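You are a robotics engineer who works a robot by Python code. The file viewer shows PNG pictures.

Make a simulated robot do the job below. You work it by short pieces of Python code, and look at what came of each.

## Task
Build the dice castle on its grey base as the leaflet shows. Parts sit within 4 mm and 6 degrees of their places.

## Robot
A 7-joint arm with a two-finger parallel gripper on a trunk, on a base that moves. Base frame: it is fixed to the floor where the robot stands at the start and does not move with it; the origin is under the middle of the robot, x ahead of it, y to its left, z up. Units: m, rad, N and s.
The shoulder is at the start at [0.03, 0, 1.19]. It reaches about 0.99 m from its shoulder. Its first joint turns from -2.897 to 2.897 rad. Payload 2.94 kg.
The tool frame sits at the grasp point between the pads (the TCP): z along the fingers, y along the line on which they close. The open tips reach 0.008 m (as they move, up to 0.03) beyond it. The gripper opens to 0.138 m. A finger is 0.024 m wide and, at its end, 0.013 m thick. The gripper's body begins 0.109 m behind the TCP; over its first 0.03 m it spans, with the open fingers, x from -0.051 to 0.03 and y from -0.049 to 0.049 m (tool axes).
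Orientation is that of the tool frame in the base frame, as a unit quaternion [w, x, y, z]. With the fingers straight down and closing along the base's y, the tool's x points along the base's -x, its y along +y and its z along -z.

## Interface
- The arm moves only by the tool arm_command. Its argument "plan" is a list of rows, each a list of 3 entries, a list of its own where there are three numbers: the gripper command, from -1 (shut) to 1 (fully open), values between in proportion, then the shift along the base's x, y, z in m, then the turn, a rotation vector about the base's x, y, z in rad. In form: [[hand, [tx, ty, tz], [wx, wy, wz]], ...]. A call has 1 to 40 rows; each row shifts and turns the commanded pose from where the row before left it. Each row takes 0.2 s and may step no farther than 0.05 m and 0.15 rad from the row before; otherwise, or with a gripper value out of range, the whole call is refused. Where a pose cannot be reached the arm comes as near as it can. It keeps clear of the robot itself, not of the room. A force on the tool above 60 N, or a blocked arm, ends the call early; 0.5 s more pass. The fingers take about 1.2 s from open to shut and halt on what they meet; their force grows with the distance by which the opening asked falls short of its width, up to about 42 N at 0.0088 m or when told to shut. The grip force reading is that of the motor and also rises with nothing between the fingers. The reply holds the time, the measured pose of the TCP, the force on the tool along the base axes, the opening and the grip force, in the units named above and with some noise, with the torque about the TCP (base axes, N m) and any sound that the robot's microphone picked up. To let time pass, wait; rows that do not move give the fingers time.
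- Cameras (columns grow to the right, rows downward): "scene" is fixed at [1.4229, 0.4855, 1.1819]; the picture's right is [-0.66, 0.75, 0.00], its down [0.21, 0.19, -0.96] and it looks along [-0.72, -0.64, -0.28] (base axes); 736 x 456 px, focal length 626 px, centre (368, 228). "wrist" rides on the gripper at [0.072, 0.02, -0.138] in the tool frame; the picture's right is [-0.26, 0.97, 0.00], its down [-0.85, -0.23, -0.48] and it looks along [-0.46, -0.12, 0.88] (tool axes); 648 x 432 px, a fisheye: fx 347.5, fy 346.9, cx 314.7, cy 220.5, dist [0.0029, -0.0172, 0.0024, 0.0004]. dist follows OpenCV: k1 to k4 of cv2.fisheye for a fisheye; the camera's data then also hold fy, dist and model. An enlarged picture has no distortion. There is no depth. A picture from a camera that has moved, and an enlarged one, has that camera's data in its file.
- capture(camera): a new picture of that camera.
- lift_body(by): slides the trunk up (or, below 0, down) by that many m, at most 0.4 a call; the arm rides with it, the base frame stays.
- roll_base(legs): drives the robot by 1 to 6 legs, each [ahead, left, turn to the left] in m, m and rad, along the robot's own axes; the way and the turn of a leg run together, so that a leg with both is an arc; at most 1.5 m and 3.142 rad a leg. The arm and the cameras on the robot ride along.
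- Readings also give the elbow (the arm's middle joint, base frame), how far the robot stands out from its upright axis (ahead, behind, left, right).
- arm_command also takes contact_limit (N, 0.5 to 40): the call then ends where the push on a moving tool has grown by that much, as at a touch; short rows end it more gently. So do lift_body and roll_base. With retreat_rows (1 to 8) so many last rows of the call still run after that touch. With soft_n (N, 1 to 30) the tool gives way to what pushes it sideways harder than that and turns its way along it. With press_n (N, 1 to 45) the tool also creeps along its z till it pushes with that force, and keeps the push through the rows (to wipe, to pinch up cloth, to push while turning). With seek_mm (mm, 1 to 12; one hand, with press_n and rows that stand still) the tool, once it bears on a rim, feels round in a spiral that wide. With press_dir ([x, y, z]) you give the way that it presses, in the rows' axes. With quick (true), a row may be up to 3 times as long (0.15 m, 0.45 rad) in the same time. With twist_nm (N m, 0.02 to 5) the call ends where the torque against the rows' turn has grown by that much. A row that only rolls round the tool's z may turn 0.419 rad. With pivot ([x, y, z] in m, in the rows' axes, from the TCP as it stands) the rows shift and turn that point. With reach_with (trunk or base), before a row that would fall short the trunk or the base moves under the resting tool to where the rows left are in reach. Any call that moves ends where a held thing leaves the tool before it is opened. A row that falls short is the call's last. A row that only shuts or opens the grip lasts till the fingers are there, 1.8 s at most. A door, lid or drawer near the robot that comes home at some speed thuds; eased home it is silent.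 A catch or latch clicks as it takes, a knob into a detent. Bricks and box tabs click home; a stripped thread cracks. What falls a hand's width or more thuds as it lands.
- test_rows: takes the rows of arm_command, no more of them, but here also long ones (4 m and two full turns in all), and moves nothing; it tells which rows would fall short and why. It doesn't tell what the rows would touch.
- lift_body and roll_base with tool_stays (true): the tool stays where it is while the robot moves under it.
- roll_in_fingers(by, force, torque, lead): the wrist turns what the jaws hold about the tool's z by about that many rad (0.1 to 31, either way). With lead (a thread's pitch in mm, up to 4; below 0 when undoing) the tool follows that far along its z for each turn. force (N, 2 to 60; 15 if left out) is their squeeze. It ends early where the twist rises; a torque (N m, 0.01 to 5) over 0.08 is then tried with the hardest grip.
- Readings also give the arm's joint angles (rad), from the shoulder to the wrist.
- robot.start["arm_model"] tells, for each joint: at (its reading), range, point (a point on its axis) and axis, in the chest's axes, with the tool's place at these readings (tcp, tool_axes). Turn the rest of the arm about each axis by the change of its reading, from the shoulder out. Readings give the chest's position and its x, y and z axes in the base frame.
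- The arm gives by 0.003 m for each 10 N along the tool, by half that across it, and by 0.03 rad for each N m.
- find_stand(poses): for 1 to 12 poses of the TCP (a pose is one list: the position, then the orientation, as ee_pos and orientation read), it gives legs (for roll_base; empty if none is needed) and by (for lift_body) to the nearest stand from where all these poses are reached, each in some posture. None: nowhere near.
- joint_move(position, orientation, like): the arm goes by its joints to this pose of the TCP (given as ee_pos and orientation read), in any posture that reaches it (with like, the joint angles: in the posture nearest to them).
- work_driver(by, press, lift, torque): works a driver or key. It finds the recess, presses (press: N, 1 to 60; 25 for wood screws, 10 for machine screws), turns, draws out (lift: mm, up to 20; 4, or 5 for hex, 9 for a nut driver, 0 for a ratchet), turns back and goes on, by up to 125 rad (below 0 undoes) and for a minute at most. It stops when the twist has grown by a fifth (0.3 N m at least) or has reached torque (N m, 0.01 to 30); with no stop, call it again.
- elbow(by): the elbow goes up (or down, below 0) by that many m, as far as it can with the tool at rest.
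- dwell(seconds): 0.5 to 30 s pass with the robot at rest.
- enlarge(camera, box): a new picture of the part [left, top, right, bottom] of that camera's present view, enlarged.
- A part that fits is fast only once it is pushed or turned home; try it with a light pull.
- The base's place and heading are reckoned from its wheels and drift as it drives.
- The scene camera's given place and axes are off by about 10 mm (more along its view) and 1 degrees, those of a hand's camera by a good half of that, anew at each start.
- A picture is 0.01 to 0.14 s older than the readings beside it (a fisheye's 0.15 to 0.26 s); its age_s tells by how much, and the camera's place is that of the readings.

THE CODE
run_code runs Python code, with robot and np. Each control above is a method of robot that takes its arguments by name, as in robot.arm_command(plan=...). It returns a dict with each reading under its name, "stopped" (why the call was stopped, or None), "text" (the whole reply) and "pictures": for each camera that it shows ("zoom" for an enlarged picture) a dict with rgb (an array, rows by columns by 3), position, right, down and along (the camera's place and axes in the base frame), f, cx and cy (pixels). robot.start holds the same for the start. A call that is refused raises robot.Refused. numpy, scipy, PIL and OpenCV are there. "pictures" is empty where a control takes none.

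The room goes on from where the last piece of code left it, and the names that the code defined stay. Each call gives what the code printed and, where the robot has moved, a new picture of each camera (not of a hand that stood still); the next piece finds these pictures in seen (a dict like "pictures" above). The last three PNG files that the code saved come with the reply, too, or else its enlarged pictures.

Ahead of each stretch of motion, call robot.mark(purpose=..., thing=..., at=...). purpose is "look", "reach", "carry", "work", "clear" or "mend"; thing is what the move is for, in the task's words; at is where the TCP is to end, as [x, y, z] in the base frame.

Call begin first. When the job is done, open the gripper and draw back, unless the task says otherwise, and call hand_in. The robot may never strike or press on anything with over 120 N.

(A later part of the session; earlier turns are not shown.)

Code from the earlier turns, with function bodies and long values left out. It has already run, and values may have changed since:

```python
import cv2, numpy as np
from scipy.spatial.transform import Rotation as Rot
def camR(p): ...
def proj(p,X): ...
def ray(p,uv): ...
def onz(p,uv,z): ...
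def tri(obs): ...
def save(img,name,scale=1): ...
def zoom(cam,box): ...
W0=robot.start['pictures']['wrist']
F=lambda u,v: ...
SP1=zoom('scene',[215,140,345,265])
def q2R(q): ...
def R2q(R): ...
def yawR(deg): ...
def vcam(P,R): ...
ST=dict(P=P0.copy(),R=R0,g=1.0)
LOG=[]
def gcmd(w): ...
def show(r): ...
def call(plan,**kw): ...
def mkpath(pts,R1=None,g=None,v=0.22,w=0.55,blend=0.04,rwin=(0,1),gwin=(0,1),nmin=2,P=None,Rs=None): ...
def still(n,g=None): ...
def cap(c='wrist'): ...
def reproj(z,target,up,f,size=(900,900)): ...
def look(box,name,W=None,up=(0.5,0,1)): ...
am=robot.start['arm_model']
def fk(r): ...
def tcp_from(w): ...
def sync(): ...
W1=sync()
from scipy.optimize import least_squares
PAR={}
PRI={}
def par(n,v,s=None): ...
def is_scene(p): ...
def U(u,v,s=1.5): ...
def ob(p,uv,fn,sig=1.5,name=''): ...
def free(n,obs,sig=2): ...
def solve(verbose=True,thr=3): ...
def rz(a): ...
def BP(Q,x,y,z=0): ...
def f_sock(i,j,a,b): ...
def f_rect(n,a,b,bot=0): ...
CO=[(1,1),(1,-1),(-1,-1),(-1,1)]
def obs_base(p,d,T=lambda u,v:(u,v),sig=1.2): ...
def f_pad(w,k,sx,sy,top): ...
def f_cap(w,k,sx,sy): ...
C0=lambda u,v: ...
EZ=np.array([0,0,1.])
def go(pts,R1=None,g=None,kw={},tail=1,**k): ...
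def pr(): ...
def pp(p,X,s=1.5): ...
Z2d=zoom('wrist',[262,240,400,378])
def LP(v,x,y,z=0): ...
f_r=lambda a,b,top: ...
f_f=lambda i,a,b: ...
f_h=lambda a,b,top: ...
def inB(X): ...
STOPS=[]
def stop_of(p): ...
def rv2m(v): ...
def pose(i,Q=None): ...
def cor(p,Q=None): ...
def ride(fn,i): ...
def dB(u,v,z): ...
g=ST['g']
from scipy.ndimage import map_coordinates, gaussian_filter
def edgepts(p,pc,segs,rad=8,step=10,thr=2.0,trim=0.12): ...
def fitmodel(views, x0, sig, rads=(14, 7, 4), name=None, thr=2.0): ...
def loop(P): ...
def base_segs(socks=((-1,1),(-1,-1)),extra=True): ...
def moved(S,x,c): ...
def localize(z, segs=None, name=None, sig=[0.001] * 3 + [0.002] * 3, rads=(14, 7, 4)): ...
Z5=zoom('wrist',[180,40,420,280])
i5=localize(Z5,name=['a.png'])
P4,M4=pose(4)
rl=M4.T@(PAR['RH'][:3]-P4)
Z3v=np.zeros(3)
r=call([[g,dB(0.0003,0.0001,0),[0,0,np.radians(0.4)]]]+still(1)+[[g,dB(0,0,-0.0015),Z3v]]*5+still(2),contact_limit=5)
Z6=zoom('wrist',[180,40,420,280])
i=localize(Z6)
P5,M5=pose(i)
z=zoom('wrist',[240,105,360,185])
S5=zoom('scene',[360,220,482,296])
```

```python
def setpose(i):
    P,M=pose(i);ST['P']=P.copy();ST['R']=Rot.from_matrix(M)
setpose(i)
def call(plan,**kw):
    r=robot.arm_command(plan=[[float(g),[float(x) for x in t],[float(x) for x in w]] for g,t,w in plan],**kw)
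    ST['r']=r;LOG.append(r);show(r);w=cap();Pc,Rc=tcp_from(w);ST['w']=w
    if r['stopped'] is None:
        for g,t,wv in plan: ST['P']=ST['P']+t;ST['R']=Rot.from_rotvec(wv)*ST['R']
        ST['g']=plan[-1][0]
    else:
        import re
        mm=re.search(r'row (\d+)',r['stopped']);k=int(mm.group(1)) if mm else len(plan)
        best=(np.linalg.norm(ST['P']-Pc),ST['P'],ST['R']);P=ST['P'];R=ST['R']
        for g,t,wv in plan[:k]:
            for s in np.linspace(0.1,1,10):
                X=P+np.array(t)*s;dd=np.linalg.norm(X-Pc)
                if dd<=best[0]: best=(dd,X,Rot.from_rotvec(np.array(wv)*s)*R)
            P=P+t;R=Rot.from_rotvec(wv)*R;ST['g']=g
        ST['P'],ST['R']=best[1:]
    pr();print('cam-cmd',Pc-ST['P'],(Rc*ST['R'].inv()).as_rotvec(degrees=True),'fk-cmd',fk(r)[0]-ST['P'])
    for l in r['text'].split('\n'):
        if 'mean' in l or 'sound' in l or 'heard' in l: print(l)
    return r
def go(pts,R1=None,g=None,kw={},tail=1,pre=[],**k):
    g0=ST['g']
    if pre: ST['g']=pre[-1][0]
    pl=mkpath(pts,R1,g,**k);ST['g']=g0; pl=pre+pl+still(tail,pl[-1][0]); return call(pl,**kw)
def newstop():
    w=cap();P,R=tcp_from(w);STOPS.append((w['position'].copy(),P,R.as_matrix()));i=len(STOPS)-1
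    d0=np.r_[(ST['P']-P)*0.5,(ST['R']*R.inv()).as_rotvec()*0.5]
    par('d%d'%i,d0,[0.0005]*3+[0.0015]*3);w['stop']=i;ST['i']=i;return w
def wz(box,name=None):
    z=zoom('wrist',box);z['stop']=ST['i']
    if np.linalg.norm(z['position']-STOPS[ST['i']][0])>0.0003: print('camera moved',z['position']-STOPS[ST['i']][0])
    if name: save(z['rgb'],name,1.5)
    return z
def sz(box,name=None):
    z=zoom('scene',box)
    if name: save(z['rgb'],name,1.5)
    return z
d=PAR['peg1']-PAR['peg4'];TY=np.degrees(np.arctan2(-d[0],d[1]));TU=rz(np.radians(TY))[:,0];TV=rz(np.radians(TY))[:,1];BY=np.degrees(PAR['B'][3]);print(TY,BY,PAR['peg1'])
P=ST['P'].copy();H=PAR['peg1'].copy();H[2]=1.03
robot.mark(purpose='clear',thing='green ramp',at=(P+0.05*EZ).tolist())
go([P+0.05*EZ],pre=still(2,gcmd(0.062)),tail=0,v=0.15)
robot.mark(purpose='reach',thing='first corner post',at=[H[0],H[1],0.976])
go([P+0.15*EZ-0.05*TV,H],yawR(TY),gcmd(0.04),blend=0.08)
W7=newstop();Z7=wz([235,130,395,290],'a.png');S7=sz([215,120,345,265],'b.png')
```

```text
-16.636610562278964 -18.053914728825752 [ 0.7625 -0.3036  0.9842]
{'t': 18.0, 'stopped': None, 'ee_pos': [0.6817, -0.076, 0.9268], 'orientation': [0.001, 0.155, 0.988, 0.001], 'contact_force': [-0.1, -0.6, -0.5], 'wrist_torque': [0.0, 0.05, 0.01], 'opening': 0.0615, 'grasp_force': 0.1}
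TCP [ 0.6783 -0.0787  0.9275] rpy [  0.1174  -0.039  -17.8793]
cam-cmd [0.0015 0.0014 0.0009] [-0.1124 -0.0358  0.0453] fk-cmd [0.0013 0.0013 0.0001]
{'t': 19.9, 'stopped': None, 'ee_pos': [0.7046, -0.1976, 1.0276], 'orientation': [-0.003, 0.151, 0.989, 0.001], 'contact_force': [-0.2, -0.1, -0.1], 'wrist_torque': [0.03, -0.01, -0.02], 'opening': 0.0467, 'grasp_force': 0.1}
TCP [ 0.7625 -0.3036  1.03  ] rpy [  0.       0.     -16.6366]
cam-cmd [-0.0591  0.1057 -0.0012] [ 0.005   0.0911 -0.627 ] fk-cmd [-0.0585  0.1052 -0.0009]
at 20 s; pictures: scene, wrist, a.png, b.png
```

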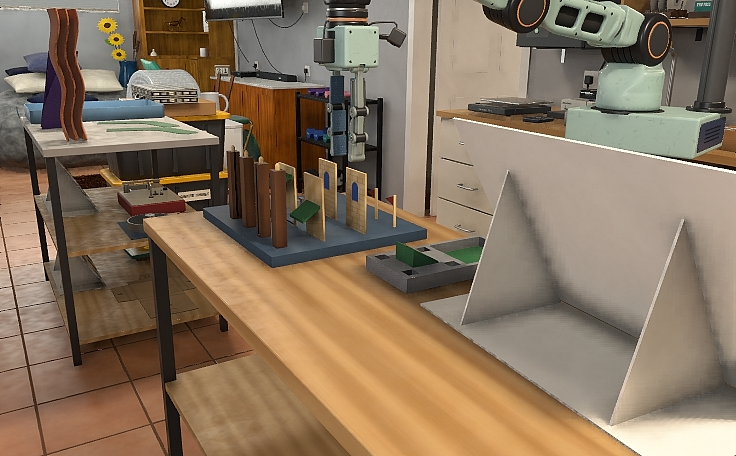

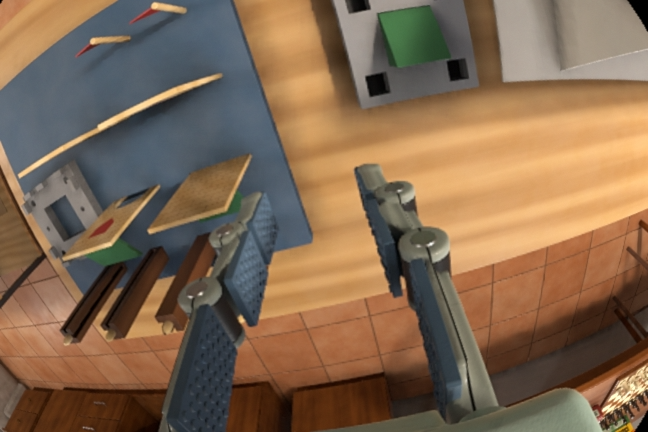

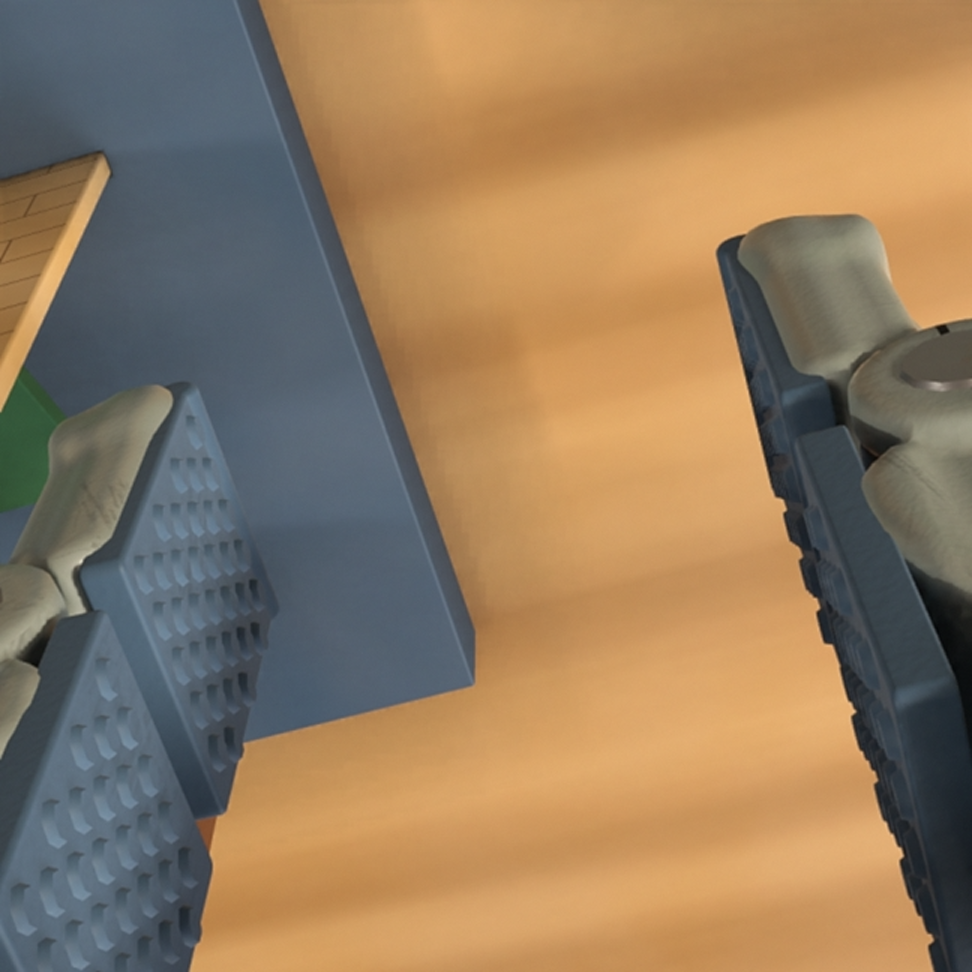

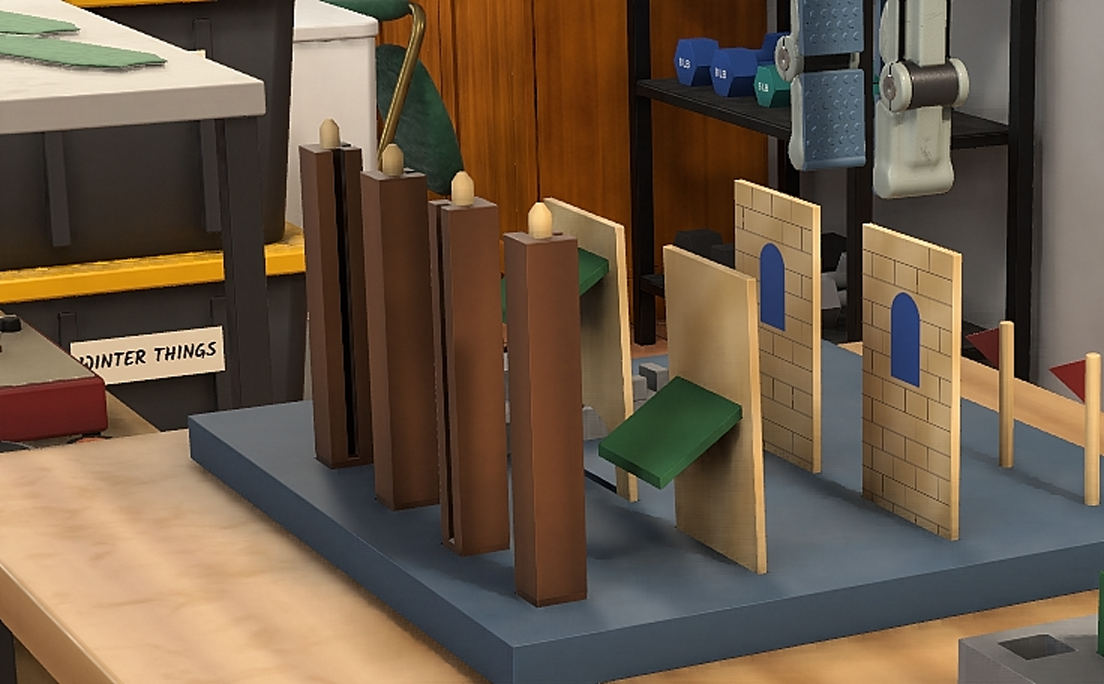

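```python
print(ST['r']['text'])
def PS(P,yaw): return [float(x) for x in list(P)+R2q(yawR(yaw))]
def atz(X,z): return np.array([X[0],X[1],z])
poses=[PS(atz(PAR['peg1'],1.04),TY),PS(atz(PAR['peg4'],1.04),TY),PS(atz(PAR['peg4'],1.16),TY),PS(atz(PAR['peg3'],1.04),TY-90),PS(atz(PAR['RF'],0.865),TY),PS(atz(PAR['f1t'],0.9),TY+90),PS(BP(PAR,0.04,0,0.30),BY-90),PS(BP(PAR,-0.04,0,0.30),BY+90)]
print(robot.find_stand(poses=poses))
for p in poses:
    w=np.array(p[:3])+[0,0,0.272];print(np.round(p[:3],3),[round(float(np.linalg.norm(w-[0.03+dx,dy,1.19+dz])),3) for dx,dy,dz in ((0,0,0),(0.08,-0.02,0),(0.08,-0.15,0),(0.05,-0.2,0))])
pt=np.array(am['point']);print(np.linalg.norm(pt[3]-pt[1]),np.linalg.norm(pt[5]-pt[3]))
print('table edge',onz(cor(W0),[(14,168),(300,159),(626,182)],0.82), onz(cor(W1),[(5,104),(300,110),(602,174)],0.82))
```

```text
t: 19.9
ee_pos: [0.7046, -0.1976, 1.0276]
orientation: [-0.003, 0.151, 0.989, 0.001]
contact_force: [-0.2, -0.1, -0.1]
wrist_torque: [0.03, -0.01, -0.02]
opening: 0.0467
grasp_force: 0.1
joint angles: [0.253, 1.311, -0.298, 0.218, 0.288, 1.625, -0.014]
elbow: [0.3719, -0.1007, 1.2485]
out of reach, approached as far as the arm can: row 6 (row 6: the arm is stretched; short by 0.035 m and 0.0 rad)
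joints allow a turn about the tool's z of: [2.967, -2.967]
trunk travel left (down, up): [-0.41, 0.043]
robot x, y, heading: [-0.002, 0.0002, 0.003]
stands out: [0.759, 0.283, 0.283, 0.283]
chest position: [-0.0012, -0.0006, 1.1897]
chest axes: [[1.0, 0.0, -0.0001], [0.0, 1.0, 0.0001], [0.0001, -0.0001, 1.0]]
{'stopped': None, 'text': 'legs: None\nby: None', 'legs': None, 'by': None, 'pictures': {}}
[ 0.763 -0.304  1.04 ] [0.802, 0.722, 0.681, 0.701]
[ 0.702 -0.505  1.04 ] [0.85, 0.775, 0.701, 0.704]
[ 0.702 -0.505  1.16 ] [0.875, 0.803, 0.732, 0.734]
[ 0.722 -0.437  1.04 ] [0.828, 0.751, 0.687, 0.695]
[ 0.608 -0.511  0.865] [0.773, 0.701, 0.617, 0.615]
[ 0.532 -0.236  0.9  ] [0.555, 0.475, 0.432, 0.454]
[ 0.709 -0.088  1.144] [0.721, 0.644, 0.643, 0.677]
[ 0.633 -0.064  1.144] [0.647, 0.571, 0.576, 0.613]
0.3616331566657018 0.35163864975283926
table edge [[ 0.3033 -0.5379  0.82  ]
 [ 0.4575 -0.0413  0.82  ]
 [ 0.6297  0.5355  0.82  ]] [[ 0.3079 -0.5181  0.82  ]
 [ 0.4688 -0.0004  0.82  ]
 [ 0.6319  0.532   0.82  ]]
at 20 s; pictures: scene, wrist
```

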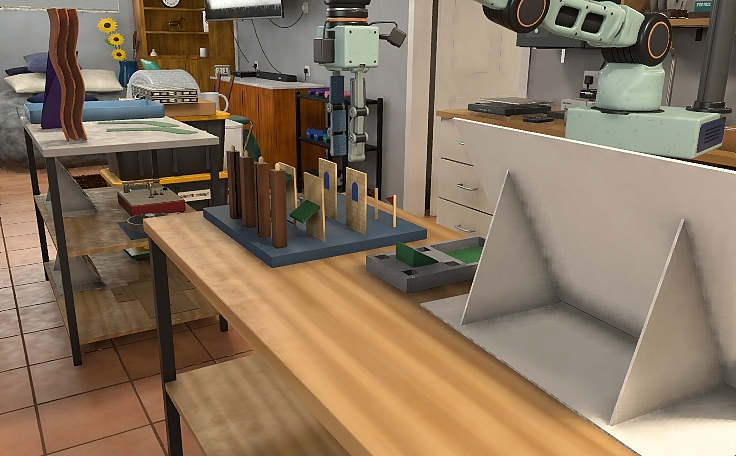

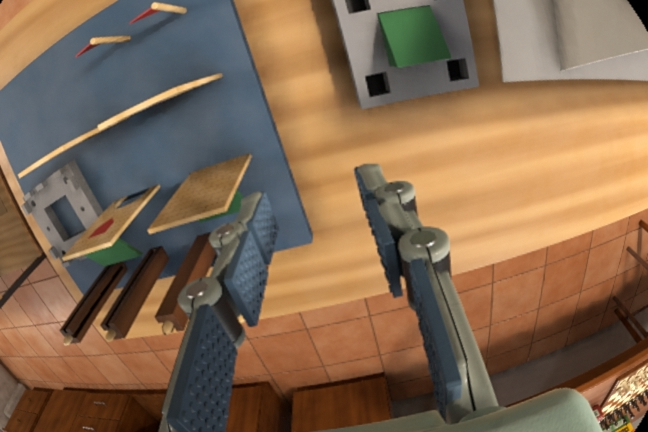

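```python
ST['P'],ST['R']=tcp_from(cap());PAR['d%d'%ST['i']]=np.zeros(6);PRI['d%d'%ST['i']]=(np.zeros(6),PRI['d%d'%ST['i']][1])
Z7b=wz([325,0,495,120]);i7=localize(Z7b,np.array(list(base_segs(((1,1),(1,-1)),False))+[(BP(PAR,PAR['out'][0],-0.06),BP(PAR,PAR['out'][0],0.06))]),name=['c.png'])
th=np.radians(TY)-0.003;dest=0.14*TU-0.13*TV-np.array([-0.002,0,0])
leg=rz(-th/2-0.003)@dest/np.sinc(th/2/np.pi);print(dest,leg)
robot.mark(purpose='reach',thing='first corner post',at=[H[0],H[1],0.976])
r=robot.roll_base(legs=[[float(leg[0]),float(leg[1]),float(th)]],tool_stays=True);print(r['text'])
```

```text
edges 85 inl 85 med 0.39
pose err [-0.0001 -0.0005  0.0004  0.0003  0.     -0.0005] sd [0.0004 0.0004 0.0007 0.0018 0.0019 0.0015]
[ 0.0989 -0.1646  0.    ] [ 0.1219 -0.1493  0.    ]
t: 24.7
ee_pos: [0.7063, -0.1945, 1.0295]
orientation: [-0.001, 0.143, 0.99, 0.0]
contact_force: [0.4, -0.3, 1.0]
wrist_torque: [-0.01, -0.01, -0.01]
opening: 0.0467
grasp_force: 0.0
joint angles: [-0.421, 0.714, -0.265, 1.389, 0.199, 1.066, 0.126]
elbow: [0.3883, -0.1506, 1.4399]
trunk travel left (down, up): [-0.411, 0.043]
robot x, y, heading: [0.1013, -0.1675, -0.285]
stands out: [0.642, 0.283, 0.283, 0.283]
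chest position: [0.0993, -0.1684, 1.1904]
chest axes: [[0.9604, -0.2787, -0.0001], [0.2787, 0.9604, 0.0], [0.0001, 0.0, 1.0]]
at 25 s; pictures: scene, wrist, c.png
```

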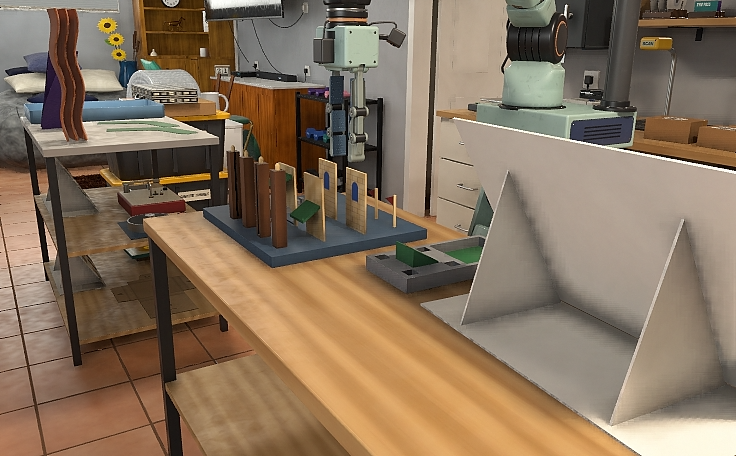

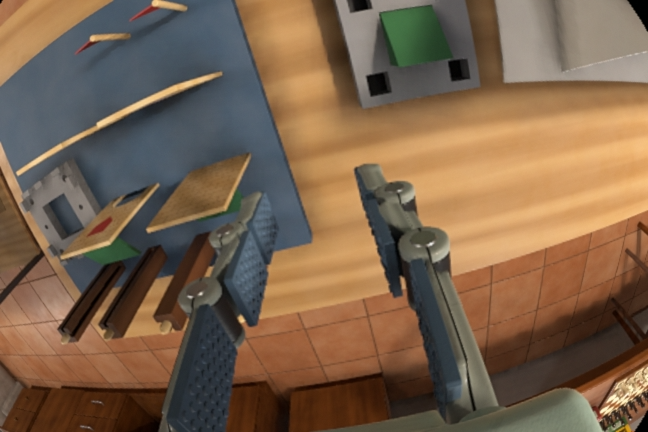

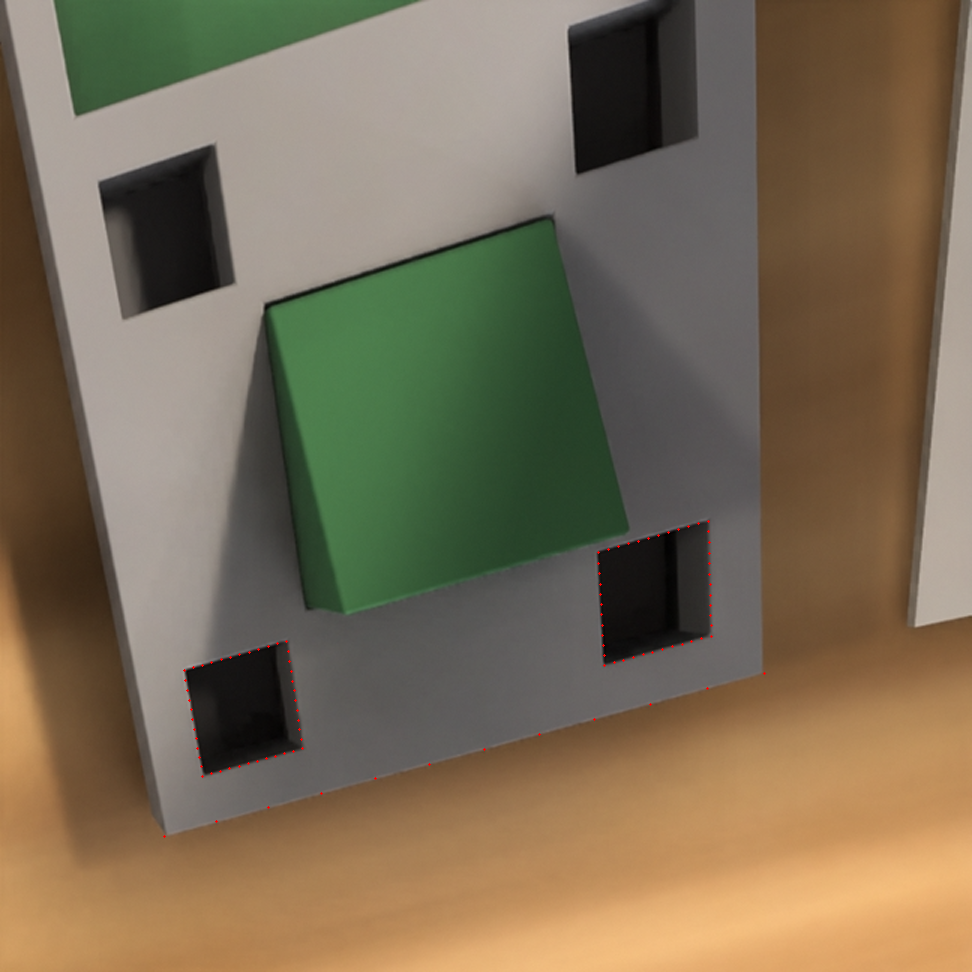

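```python
ST['P'],ST['R']=tcp_from(cap());W8=newstop()
Z8b=wz([325,0,495,120]);ALLS=np.array(list(base_segs(CO,False))+[(BP(PAR,PAR['out'][0],-0.06),BP(PAR,PAR['out'][0],0.06))])
i8=localize(Z8b,ALLS,name=['c.png'],sig=[0.005,0.005,0.001,0.002,0.002,0.02],rads=(22,14,7,4))
Z8a=wz([90,55,270,250],'a.png');Z8c=wz([50,235,220,350],'b.png')
for n in ('sAl','sAr','sBl','bkl','bkr','gtl'): print(n,pp(Z8a,PAR[n]))
for n in ('peg2','peg3','peg4','gtr'): print(n,pp(Z8c,PAR[n]))
print(cap('scene')['position'],cap('scene')['along'])
```

```text
edges 146 inl 146 med 0.37
pose err [-0.0002 -0.0048 -0.0004  0.0003  0.0001 -0.0078] sd [0.0004 0.0004 0.0004 0.0018 0.0019 0.0012]
sAl [536.6 260.7]
sAr [128.8 396.1]
sBl [-99.9 473.1]
bkl [782.2 789.1]
bkr [431.9 882.1]
gtl [227.9 937.7]
peg2 [704.8 601.6]
peg3 [395.4 666. ]
peg4 [107.1 728.5]
gtr [160.5 305.1]
[1.4229 0.4855 1.1819] [-0.7175 -0.6365 -0.283 ]
at 25 s; pictures: c.png, a.png, b.png
```

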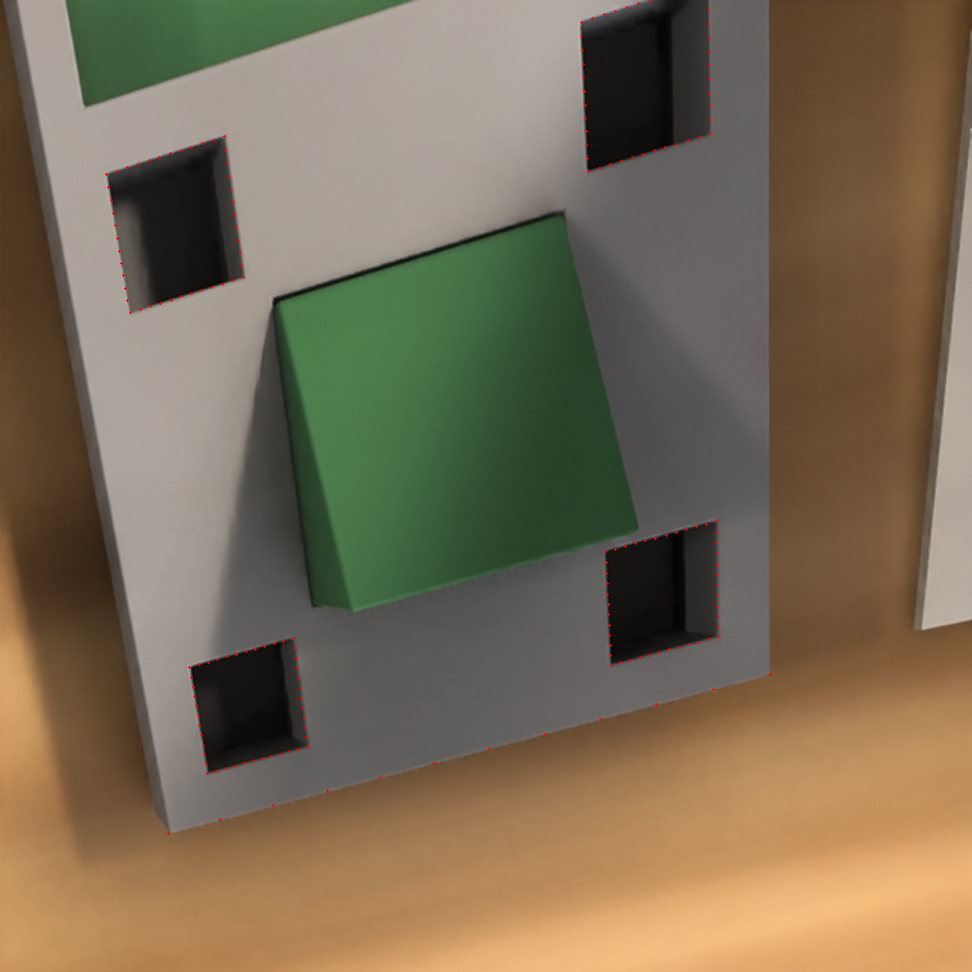

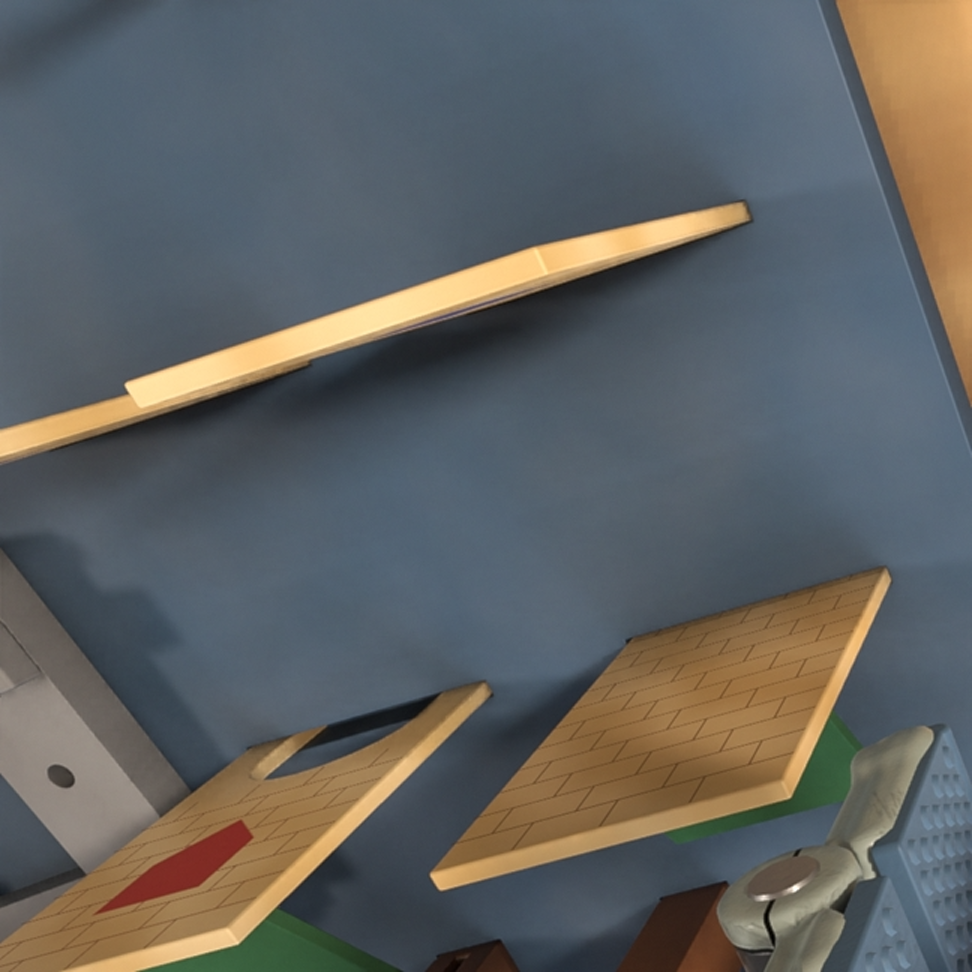

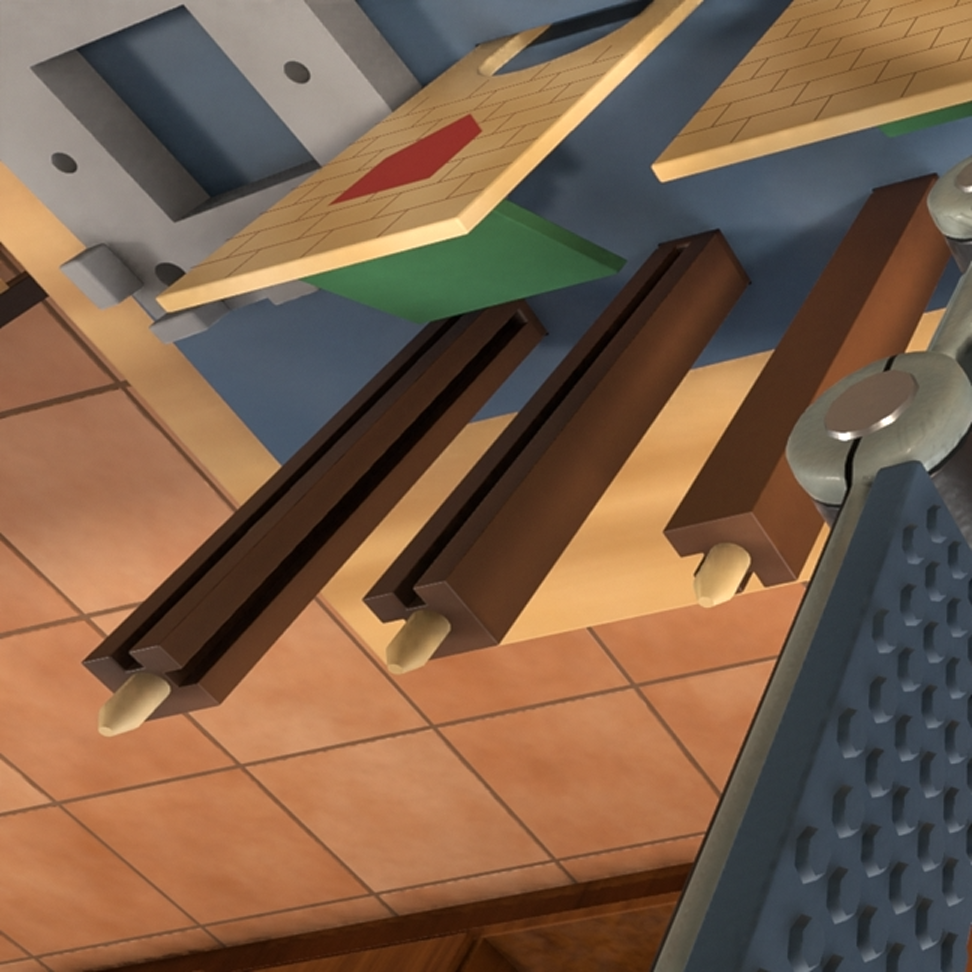

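```python
PRI['d%d'%i8]=(PAR['d%d'%i8].copy(),np.array([0.003,0.003,0.0006,0.0015,0.0015,0.01]))
def obs_from_fit(z,socks,sig=1.0):
    pc=cor(z)
    for k in socks:
        for a,b in CO:
            f=f_sock(*k,a,b);uv=proj(pc,f(PAR))
            if 0<uv[0]<648 and 0<uv[1]<648: ob(z,uv,f,sig,'autosock')
obs_from_fit(Z8b,CO)
for n,uv in [('sAl',(541,261)),('sAr',(131,395)),('bkl',(787,789)),('bkr',(435,882)),('gtl',(233,937))]: ob(Z8a,U(*uv),n)
for n,uv in [('peg2',(705,601)),('peg3',(395,668)),('peg4',(106,731)),('gtr',(160,305))]: ob(Z8c,U(*uv),n)
for s,uv in [((1,0,1),(297,72)),((1,0,-1),(64,162)),((2,-1,1),(184,5)),((2,-1,-1),(31,68)),((2,1,-1),(175,222))]: ob(Z8c,U(*uv),f_f(*s),1.5,'roof8')
par('pw',0.0097)
for k in range(1,5): par('PT%d'%k,list(PAR['peg%d'%k]-0.011*EZ)+[np.radians(TY)])
f_p=lambda k,a,b:(lambda Q:LP(Q['PT%d'%k],a*Q['pw'][0],b*Q['pw'][0]))
for z,L in [(Z2d,[((1,-1,1),(862,521)),((1,-1,-1),(678,557)),((1,1,1),(890,649)),((1,1,-1),(712,683)),((2,-1,1),(231,643)),((2,-1,-1),(61,677)),((2,1,1),(279,764))]),
 (SP1,[((1,1,1),(521,169)),((1,-1,1),(583,165)),((1,1,-1),(497,161)),((2,-1,1),(490,127)),((2,1,1),(432,131)),((3,-1,1),(406,94)),((3,1,1),(351,97)),((3,1,-1),(329,90)),((4,1,-1),(259,60)),((4,1,1),(277,65)),((4,-1,1),(332,62))]),
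 (Z8c,[((2,-1,1),(753,512)),((2,-1,-1),(664,531)),((2,1,1),(796,580)),((3,-1,1),(444,580)),((3,-1,-1),(363,599)),((3,1,1),(499,644)),((4,-1,1),(159,645)),((4,-1,-1),(82,663)),((4,1,1),(219,704))])]:
    for s,uv in L: ob(z,U(*uv),f_p(*s),1.3,'post%d'%s[0])
solve()
for n in ['B','pw','PT1','PT2','PT3','PT4','peg1','peg2','peg3','peg4','RF','d%d'%i8]: print(n,PAR[n],ST['sd'][n])
dd=PAR['d%d'%i8];ODO=dict(c=STOPS[i8][1].copy(),t=np.array([dd[0],dd[1],0]),M=rz(dd[5]))
def o2w(X): return ODO['M']@(np.array(X)-ODO['c'])+ODO['c']+ODO['t']
def fixp(p):
    if not is_scene(p):
        p['position']=o2w(p['position'])
        for k in ('right','down','along'): p[k]=ODO['M']@p[k]
    return p
def cap(c='wrist'): return fixp(dict(robot.capture(camera=c)['pictures'][c]))
def zoom(cam,box): return fixp(dict(robot.enlarge(camera=cam,box=[int(b) for b in box])['pictures']['zoom']))
fk0=fk
def fk(r):
    P,R=fk0(r);return o2w(P),Rot.from_matrix(ODO['M'])*R
def rows(plan): return [[float(g),[float(x) for x in ODO['M'].T@np.array(t)],[float(x) for x in ODO['M'].T@np.array(w)]] for g,t,w in plan]
def mark(p,thing,at): robot.mark(purpose=p,thing=thing,at=[float(x) for x in ODO['M'].T@(np.array(at)[:3]-ODO['c']-ODO['t'])+ODO['c']])
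import re
def call(plan,**kw):
    if sum(np.linalg.norm(t) for g,t,w in plan)>0.03:
        tt=robot.test_rows(plan=rows(plan))['text']
        if 'short' in tt and 'no row' not in tt.lower() or ST.get('firsttest') is None:
            print('TEST',tt)
            if ST.get('firsttest') is not None and tt!=ST['firsttest']: raise RuntimeError('unreachable')
            ST['firsttest']=tt
    r=robot.arm_command(plan=rows(plan),**kw)
    ST['r']=r;LOG.append(r);show(r);w=cap();Pc,Rc=tcp_from(w);ST['w']=w
    if r['stopped'] is None:
        for g,t,wv in plan: ST['P']=ST['P']+t;ST['R']=Rot.from_rotvec(wv)*ST['R']
        ST['g']=plan[-1][0]
    else:
        mm=re.search(r'row (\d+)',r['stopped']);k=int(mm.group(1)) if mm else len(plan)
        best=(np.linalg.norm(ST['P']-Pc),ST['P'],ST['R']);P=ST['P'];R=ST['R']
        for g,t,wv in plan[:k]:
            for s in np.linspace(0.1,1,10):
                X=P+np.array(t)*s;dd=np.linalg.norm((X-Pc)*[0.2,0.2,1])
                if dd<=best[0]+1e-4: best=(min(dd,best[0]),X,Rot.from_rotvec(np.array(wv)*s)*R)
            P=P+t;R=Rot.from_rotvec(wv)*R;ST['g']=g
        ST['P'],ST['R']=best[1:]
    pr();print('cam-cmd',Pc-ST['P'],(Rc*ST['R'].inv()).as_rotvec(degrees=True),'fk-cmd',fk(r)[0]-ST['P'])
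    std=('t:','ee_pos','orientation','contact_force','wrist_torque','opening','grasp_force','joint','elbow','trunk','robot x','stands','chest','stopped')
    for l in r['text'].split('\n'):
        if not l.startswith(std): print('>>',l)
    if np.linalg.norm(Pc-ST['P'])>0.006:
        ST['P'],ST['R']=Pc,Rc;raise RuntimeError('off the commanded pose')
    return r
setpose(i8);pr()
print(robot.test_rows(plan=rows(mkpath([atz(PAR['PT4'],1.03)],yawR(TY+90)))))
```

```text
rms 0.5412283353763226
  out padS [300.5    401.1667] [-6.6519 -0.6497]
wt [0.0014 0.0011 0.003 ] [0.0003 0.0002 0.0009]
wr [0.0034 0.0027 0.0091] [0.0011 0.0013 0.0014]
st [ 0.0133  0.0036 -0.0011] [0.0017 0.0017 0.0015]
sr [ 0.0107  0.0051 -0.0031] [0.0009 0.0011 0.0018]
B [ 0.6706 -0.0759  0.8445 -0.315 ] [0.0004 0.0004 0.0009 0.0015]
pw [0.0098] [0.0001]
PT1 [ 0.762  -0.3032  0.9733 -0.293 ] [0.0005 0.0005 0.0009 0.0093]
PT2 [ 0.7423 -0.3702  0.9732 -0.2991] [0.0006 0.0005 0.001  0.0109]
PT3 [ 0.7225 -0.4375  0.973  -0.2826] [0.0006 0.0007 0.001  0.0208]
PT4 [ 0.7024 -0.5043  0.9733 -0.2917] [0.0007 0.0008 0.001  0.0223]
peg1 [ 0.7623 -0.3034  0.9844] [0.0006 0.0005 0.001 ]
peg2 [ 0.7424 -0.3704  0.9844] [0.0006 0.0006 0.001 ]
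peg3 [ 0.7222 -0.4375  0.9844] [0.0007 0.0009 0.001 ]
peg4 [ 0.7023 -0.5047  0.9845] [0.0008 0.0008 0.001 ]
RF [ 0.6079 -0.5113  0.8535 -0.2136] [0.0007 0.001  0.0012 0.0027]
d8 [-0.0004 -0.0051 -0.0001  0.0008 -0.0004 -0.0079] [0.0004 0.0004 0.0003 0.001  0.0012 0.001 ]
TCP [ 0.7037 -0.1995  1.0288] rpy [  0.0086   0.0704 -16.8687]
{'stopped': None, 'text': 'every row is in reach', 'every row is in reach': '', 'pictures': {}}
at 25 s; pictures: scene, wrist
```

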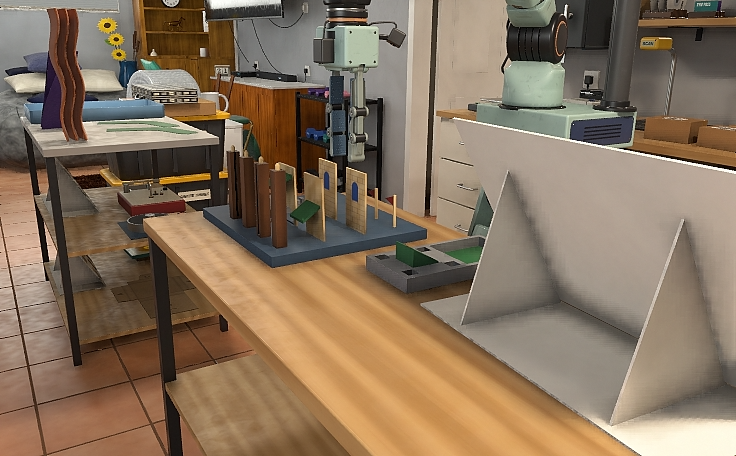

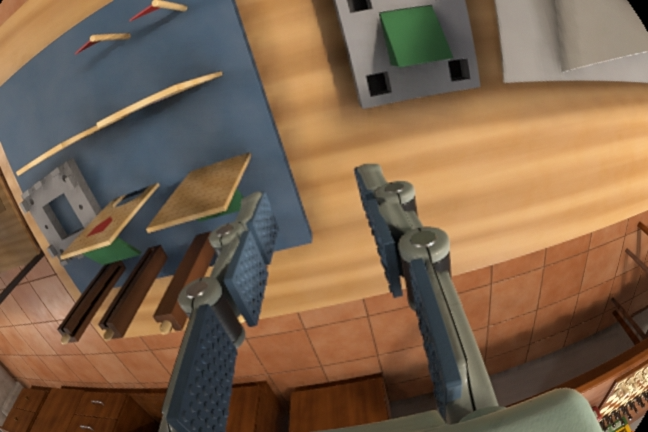

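```python
ST['firsttest']='every row is in reach'
d=PAR['PT1']-PAR['PT4'];TY=np.degrees(np.arctan2(-d[0],d[1]));TU=rz(np.radians(TY))[:,0];TV=rz(np.radians(TY))[:,1];BY=np.degrees(PAR['B'][3]);print(TY,BY)
G=atz(PAR['PT1'],0.976);mark('reach','first corner post',G)
go([atz(G,1.032),G],yawR(TY),gcmd(0.036),blend=0.022,v=0.15,rwin=(0,0.6),gwin=(0,0.6))
W9=newstop();Z9=wz([250,130,380,280],'a.png');S9=sz([215,120,345,265],'b.png')
def post_segs(x,L=0.133,which=None,top=True,bot=False,z0=0.0):
    M=rv2m([x[4],x[5],0])@rz(x[3]);w=PAR['pw'][0];C=lambda a,b,z:x[:3]+M@np.array([a*w,b*w,-z])
    S=[(C(a,b,z0),C(a,b,L)) for a,b in which]
    return S,C
print([pp(Z9,f_p(1,a,b)(PAR)).tolist() for a,b in CO],pp(Z9,PAR['peg1']))
```

```text
-16.511677009994333 -18.046603393987436
{'t': 26.7, 'stopped': None, 'ee_pos': [0.7651, -0.2963, 0.976], 'orientation': [-0.001, 0.139, 0.99, -0.002], 'contact_force': [0.0, 0.3, -0.5], 'wrist_torque': [0.0, 0.02, -0.03], 'opening': 0.0363, 'grasp_force': 0.0}
TCP [ 0.762  -0.3032  0.976 ] rpy [  0.       0.     -16.5117]
cam-cmd [-0.0007 -0.      0.0001] [-0.1871  0.1585  0.1007] fk-cmd [ 0.0015 -0.0003 -0.0006]
[[652.2, 702.2], [396.3, 761.0], [317.5, 534.9], [587.1, 468.8]] [487.  704.5]
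at 27 s; pictures: scene, wrist, a.png, b.png
```

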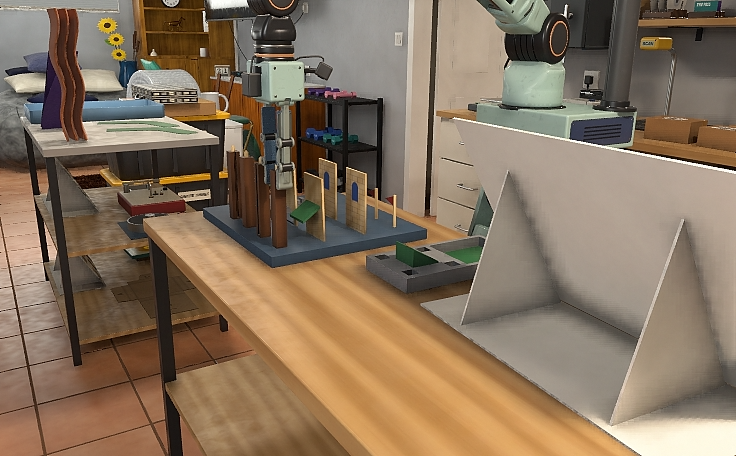

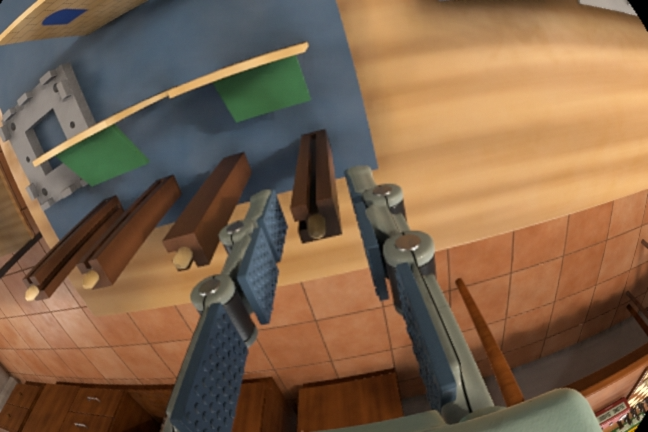

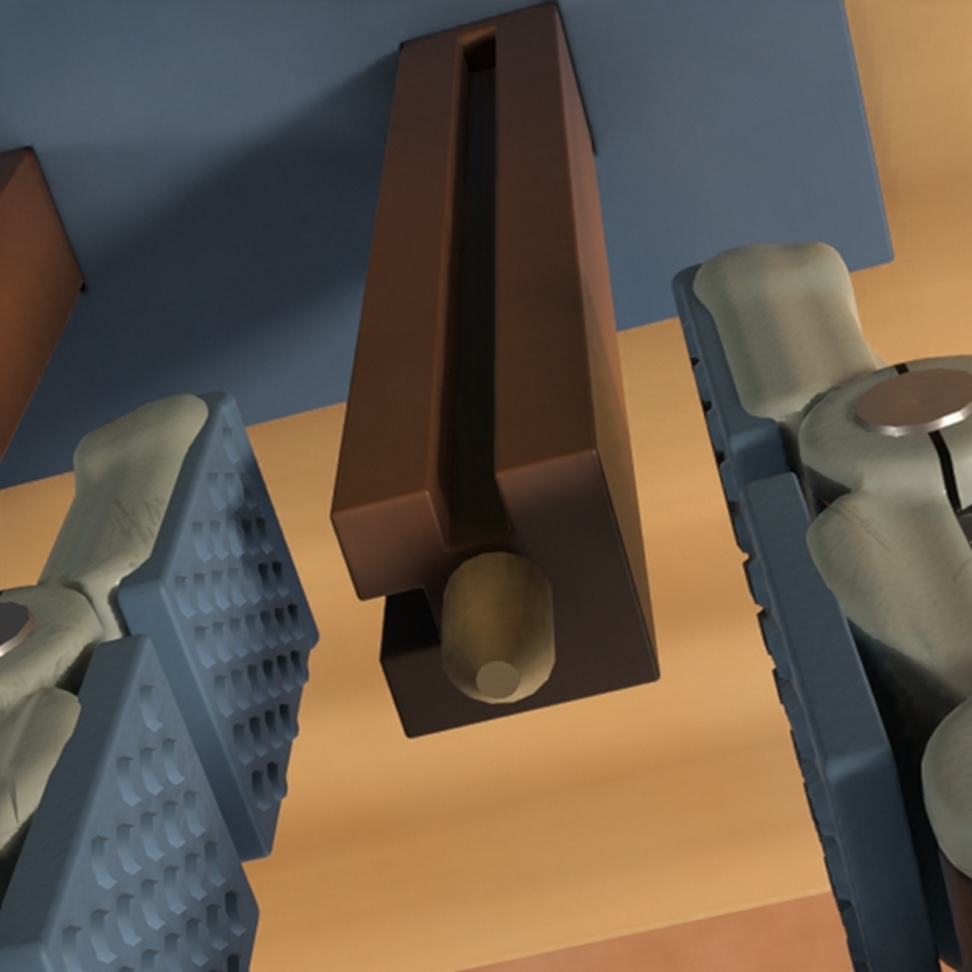

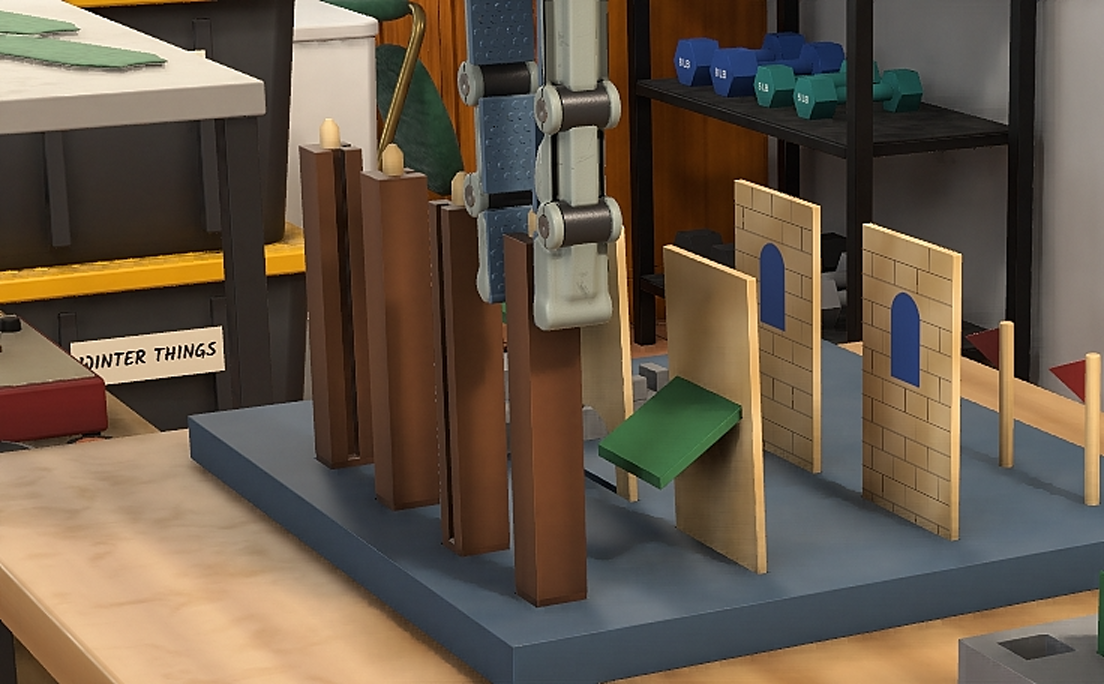

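```python
for (a,b),uv in zip(CO,[(661,680),(409,739),(331,515),(597,448)]): ob(Z9,U(*uv),f_p(1,a,b),2,'post1')
ob(Z9,U(497,680),'peg1',2)
i9=ST['i'];par('fo9',[0.019,0.03],[0.001,0.002]);ob(Z9,U(914,398),ride(f_cap(W9,'fo9',1,1),i9),3,'cap9')
for s,uv in [((1,-1,0),(228,390)),((-1,-1,0),(320,637)),((-1,-1,1),(270,853)),((1,-1,1),(165,580)),((1,1,0),(671,273)),((1,1,1),(727,434))]: ob(Z9,U(*uv),ride(f_pad(W9,'fo9',*s),i9),5,'pad9')
ob(S9,U(544,226),ride(f_cap(W9,'fo9',-1,1),i9),1.2,'capS9');ob(S9,U(470,196),ride(f_cap(W9,'fo9',-1,-1),i9),1.2,'capS9')
PRI['d%d'%i9]=(np.zeros(6),np.array([0.001]*3+[0.002]*3))
solve()
for n in ['pw','PT1','fo9','d%d'%i9]: print(n,PAR[n],ST['sd'][n])
P,M=pose(i9);print(M.T@(PAR['PT1'][:3]-P),P-ST['P'])
Z9b=wz([150,30,330,190],'a.png');Z9c=wz([18,140,200,310],'b.png')
for n in ('bkl','bkr'): print(n,pp(Z9b,PAR[n]))
for n in ('peg2','peg3','peg4','gtr'): print(n,pp(Z9c,PAR[n]))
```

```text
rms 0.5558525249033913
  out padS [300.5    401.1667] [-6.7873 -0.9766]
wt [0.0013 0.0011 0.003 ] [0.0003 0.0002 0.0008]
wr [0.0034 0.0032 0.0091] [0.0011 0.0013 0.0014]
st [ 0.0129  0.0035 -0.001 ] [0.0016 0.0016 0.0015]
sr [ 0.0107  0.0049 -0.0031] [0.0009 0.0011 0.0017]
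pw [0.0098] [0.0001]
PT1 [ 0.7618 -0.3029  0.9732 -0.2903] [0.0005 0.0005 0.0009 0.0066]
fo9 [0.0192 0.0303] [0.0002 0.0008]
d9 [ 0.0007 -0.001   0.0008 -0.     -0.     -0.    ] [0.0005 0.0005 0.0006 0.002  0.002  0.002 ]
[0.0006 0.0012 0.0036] [ 0.     -0.0011  0.0008]
bkl [843.9 223. ]
bkr [162.3 439.7]
peg2 [883.1 626.2]
peg3 [452.1 726.7]
peg4 [ 67.4 818.2]
gtr [131.3 219.2]
at 27 s; pictures: a.png, b.png
```

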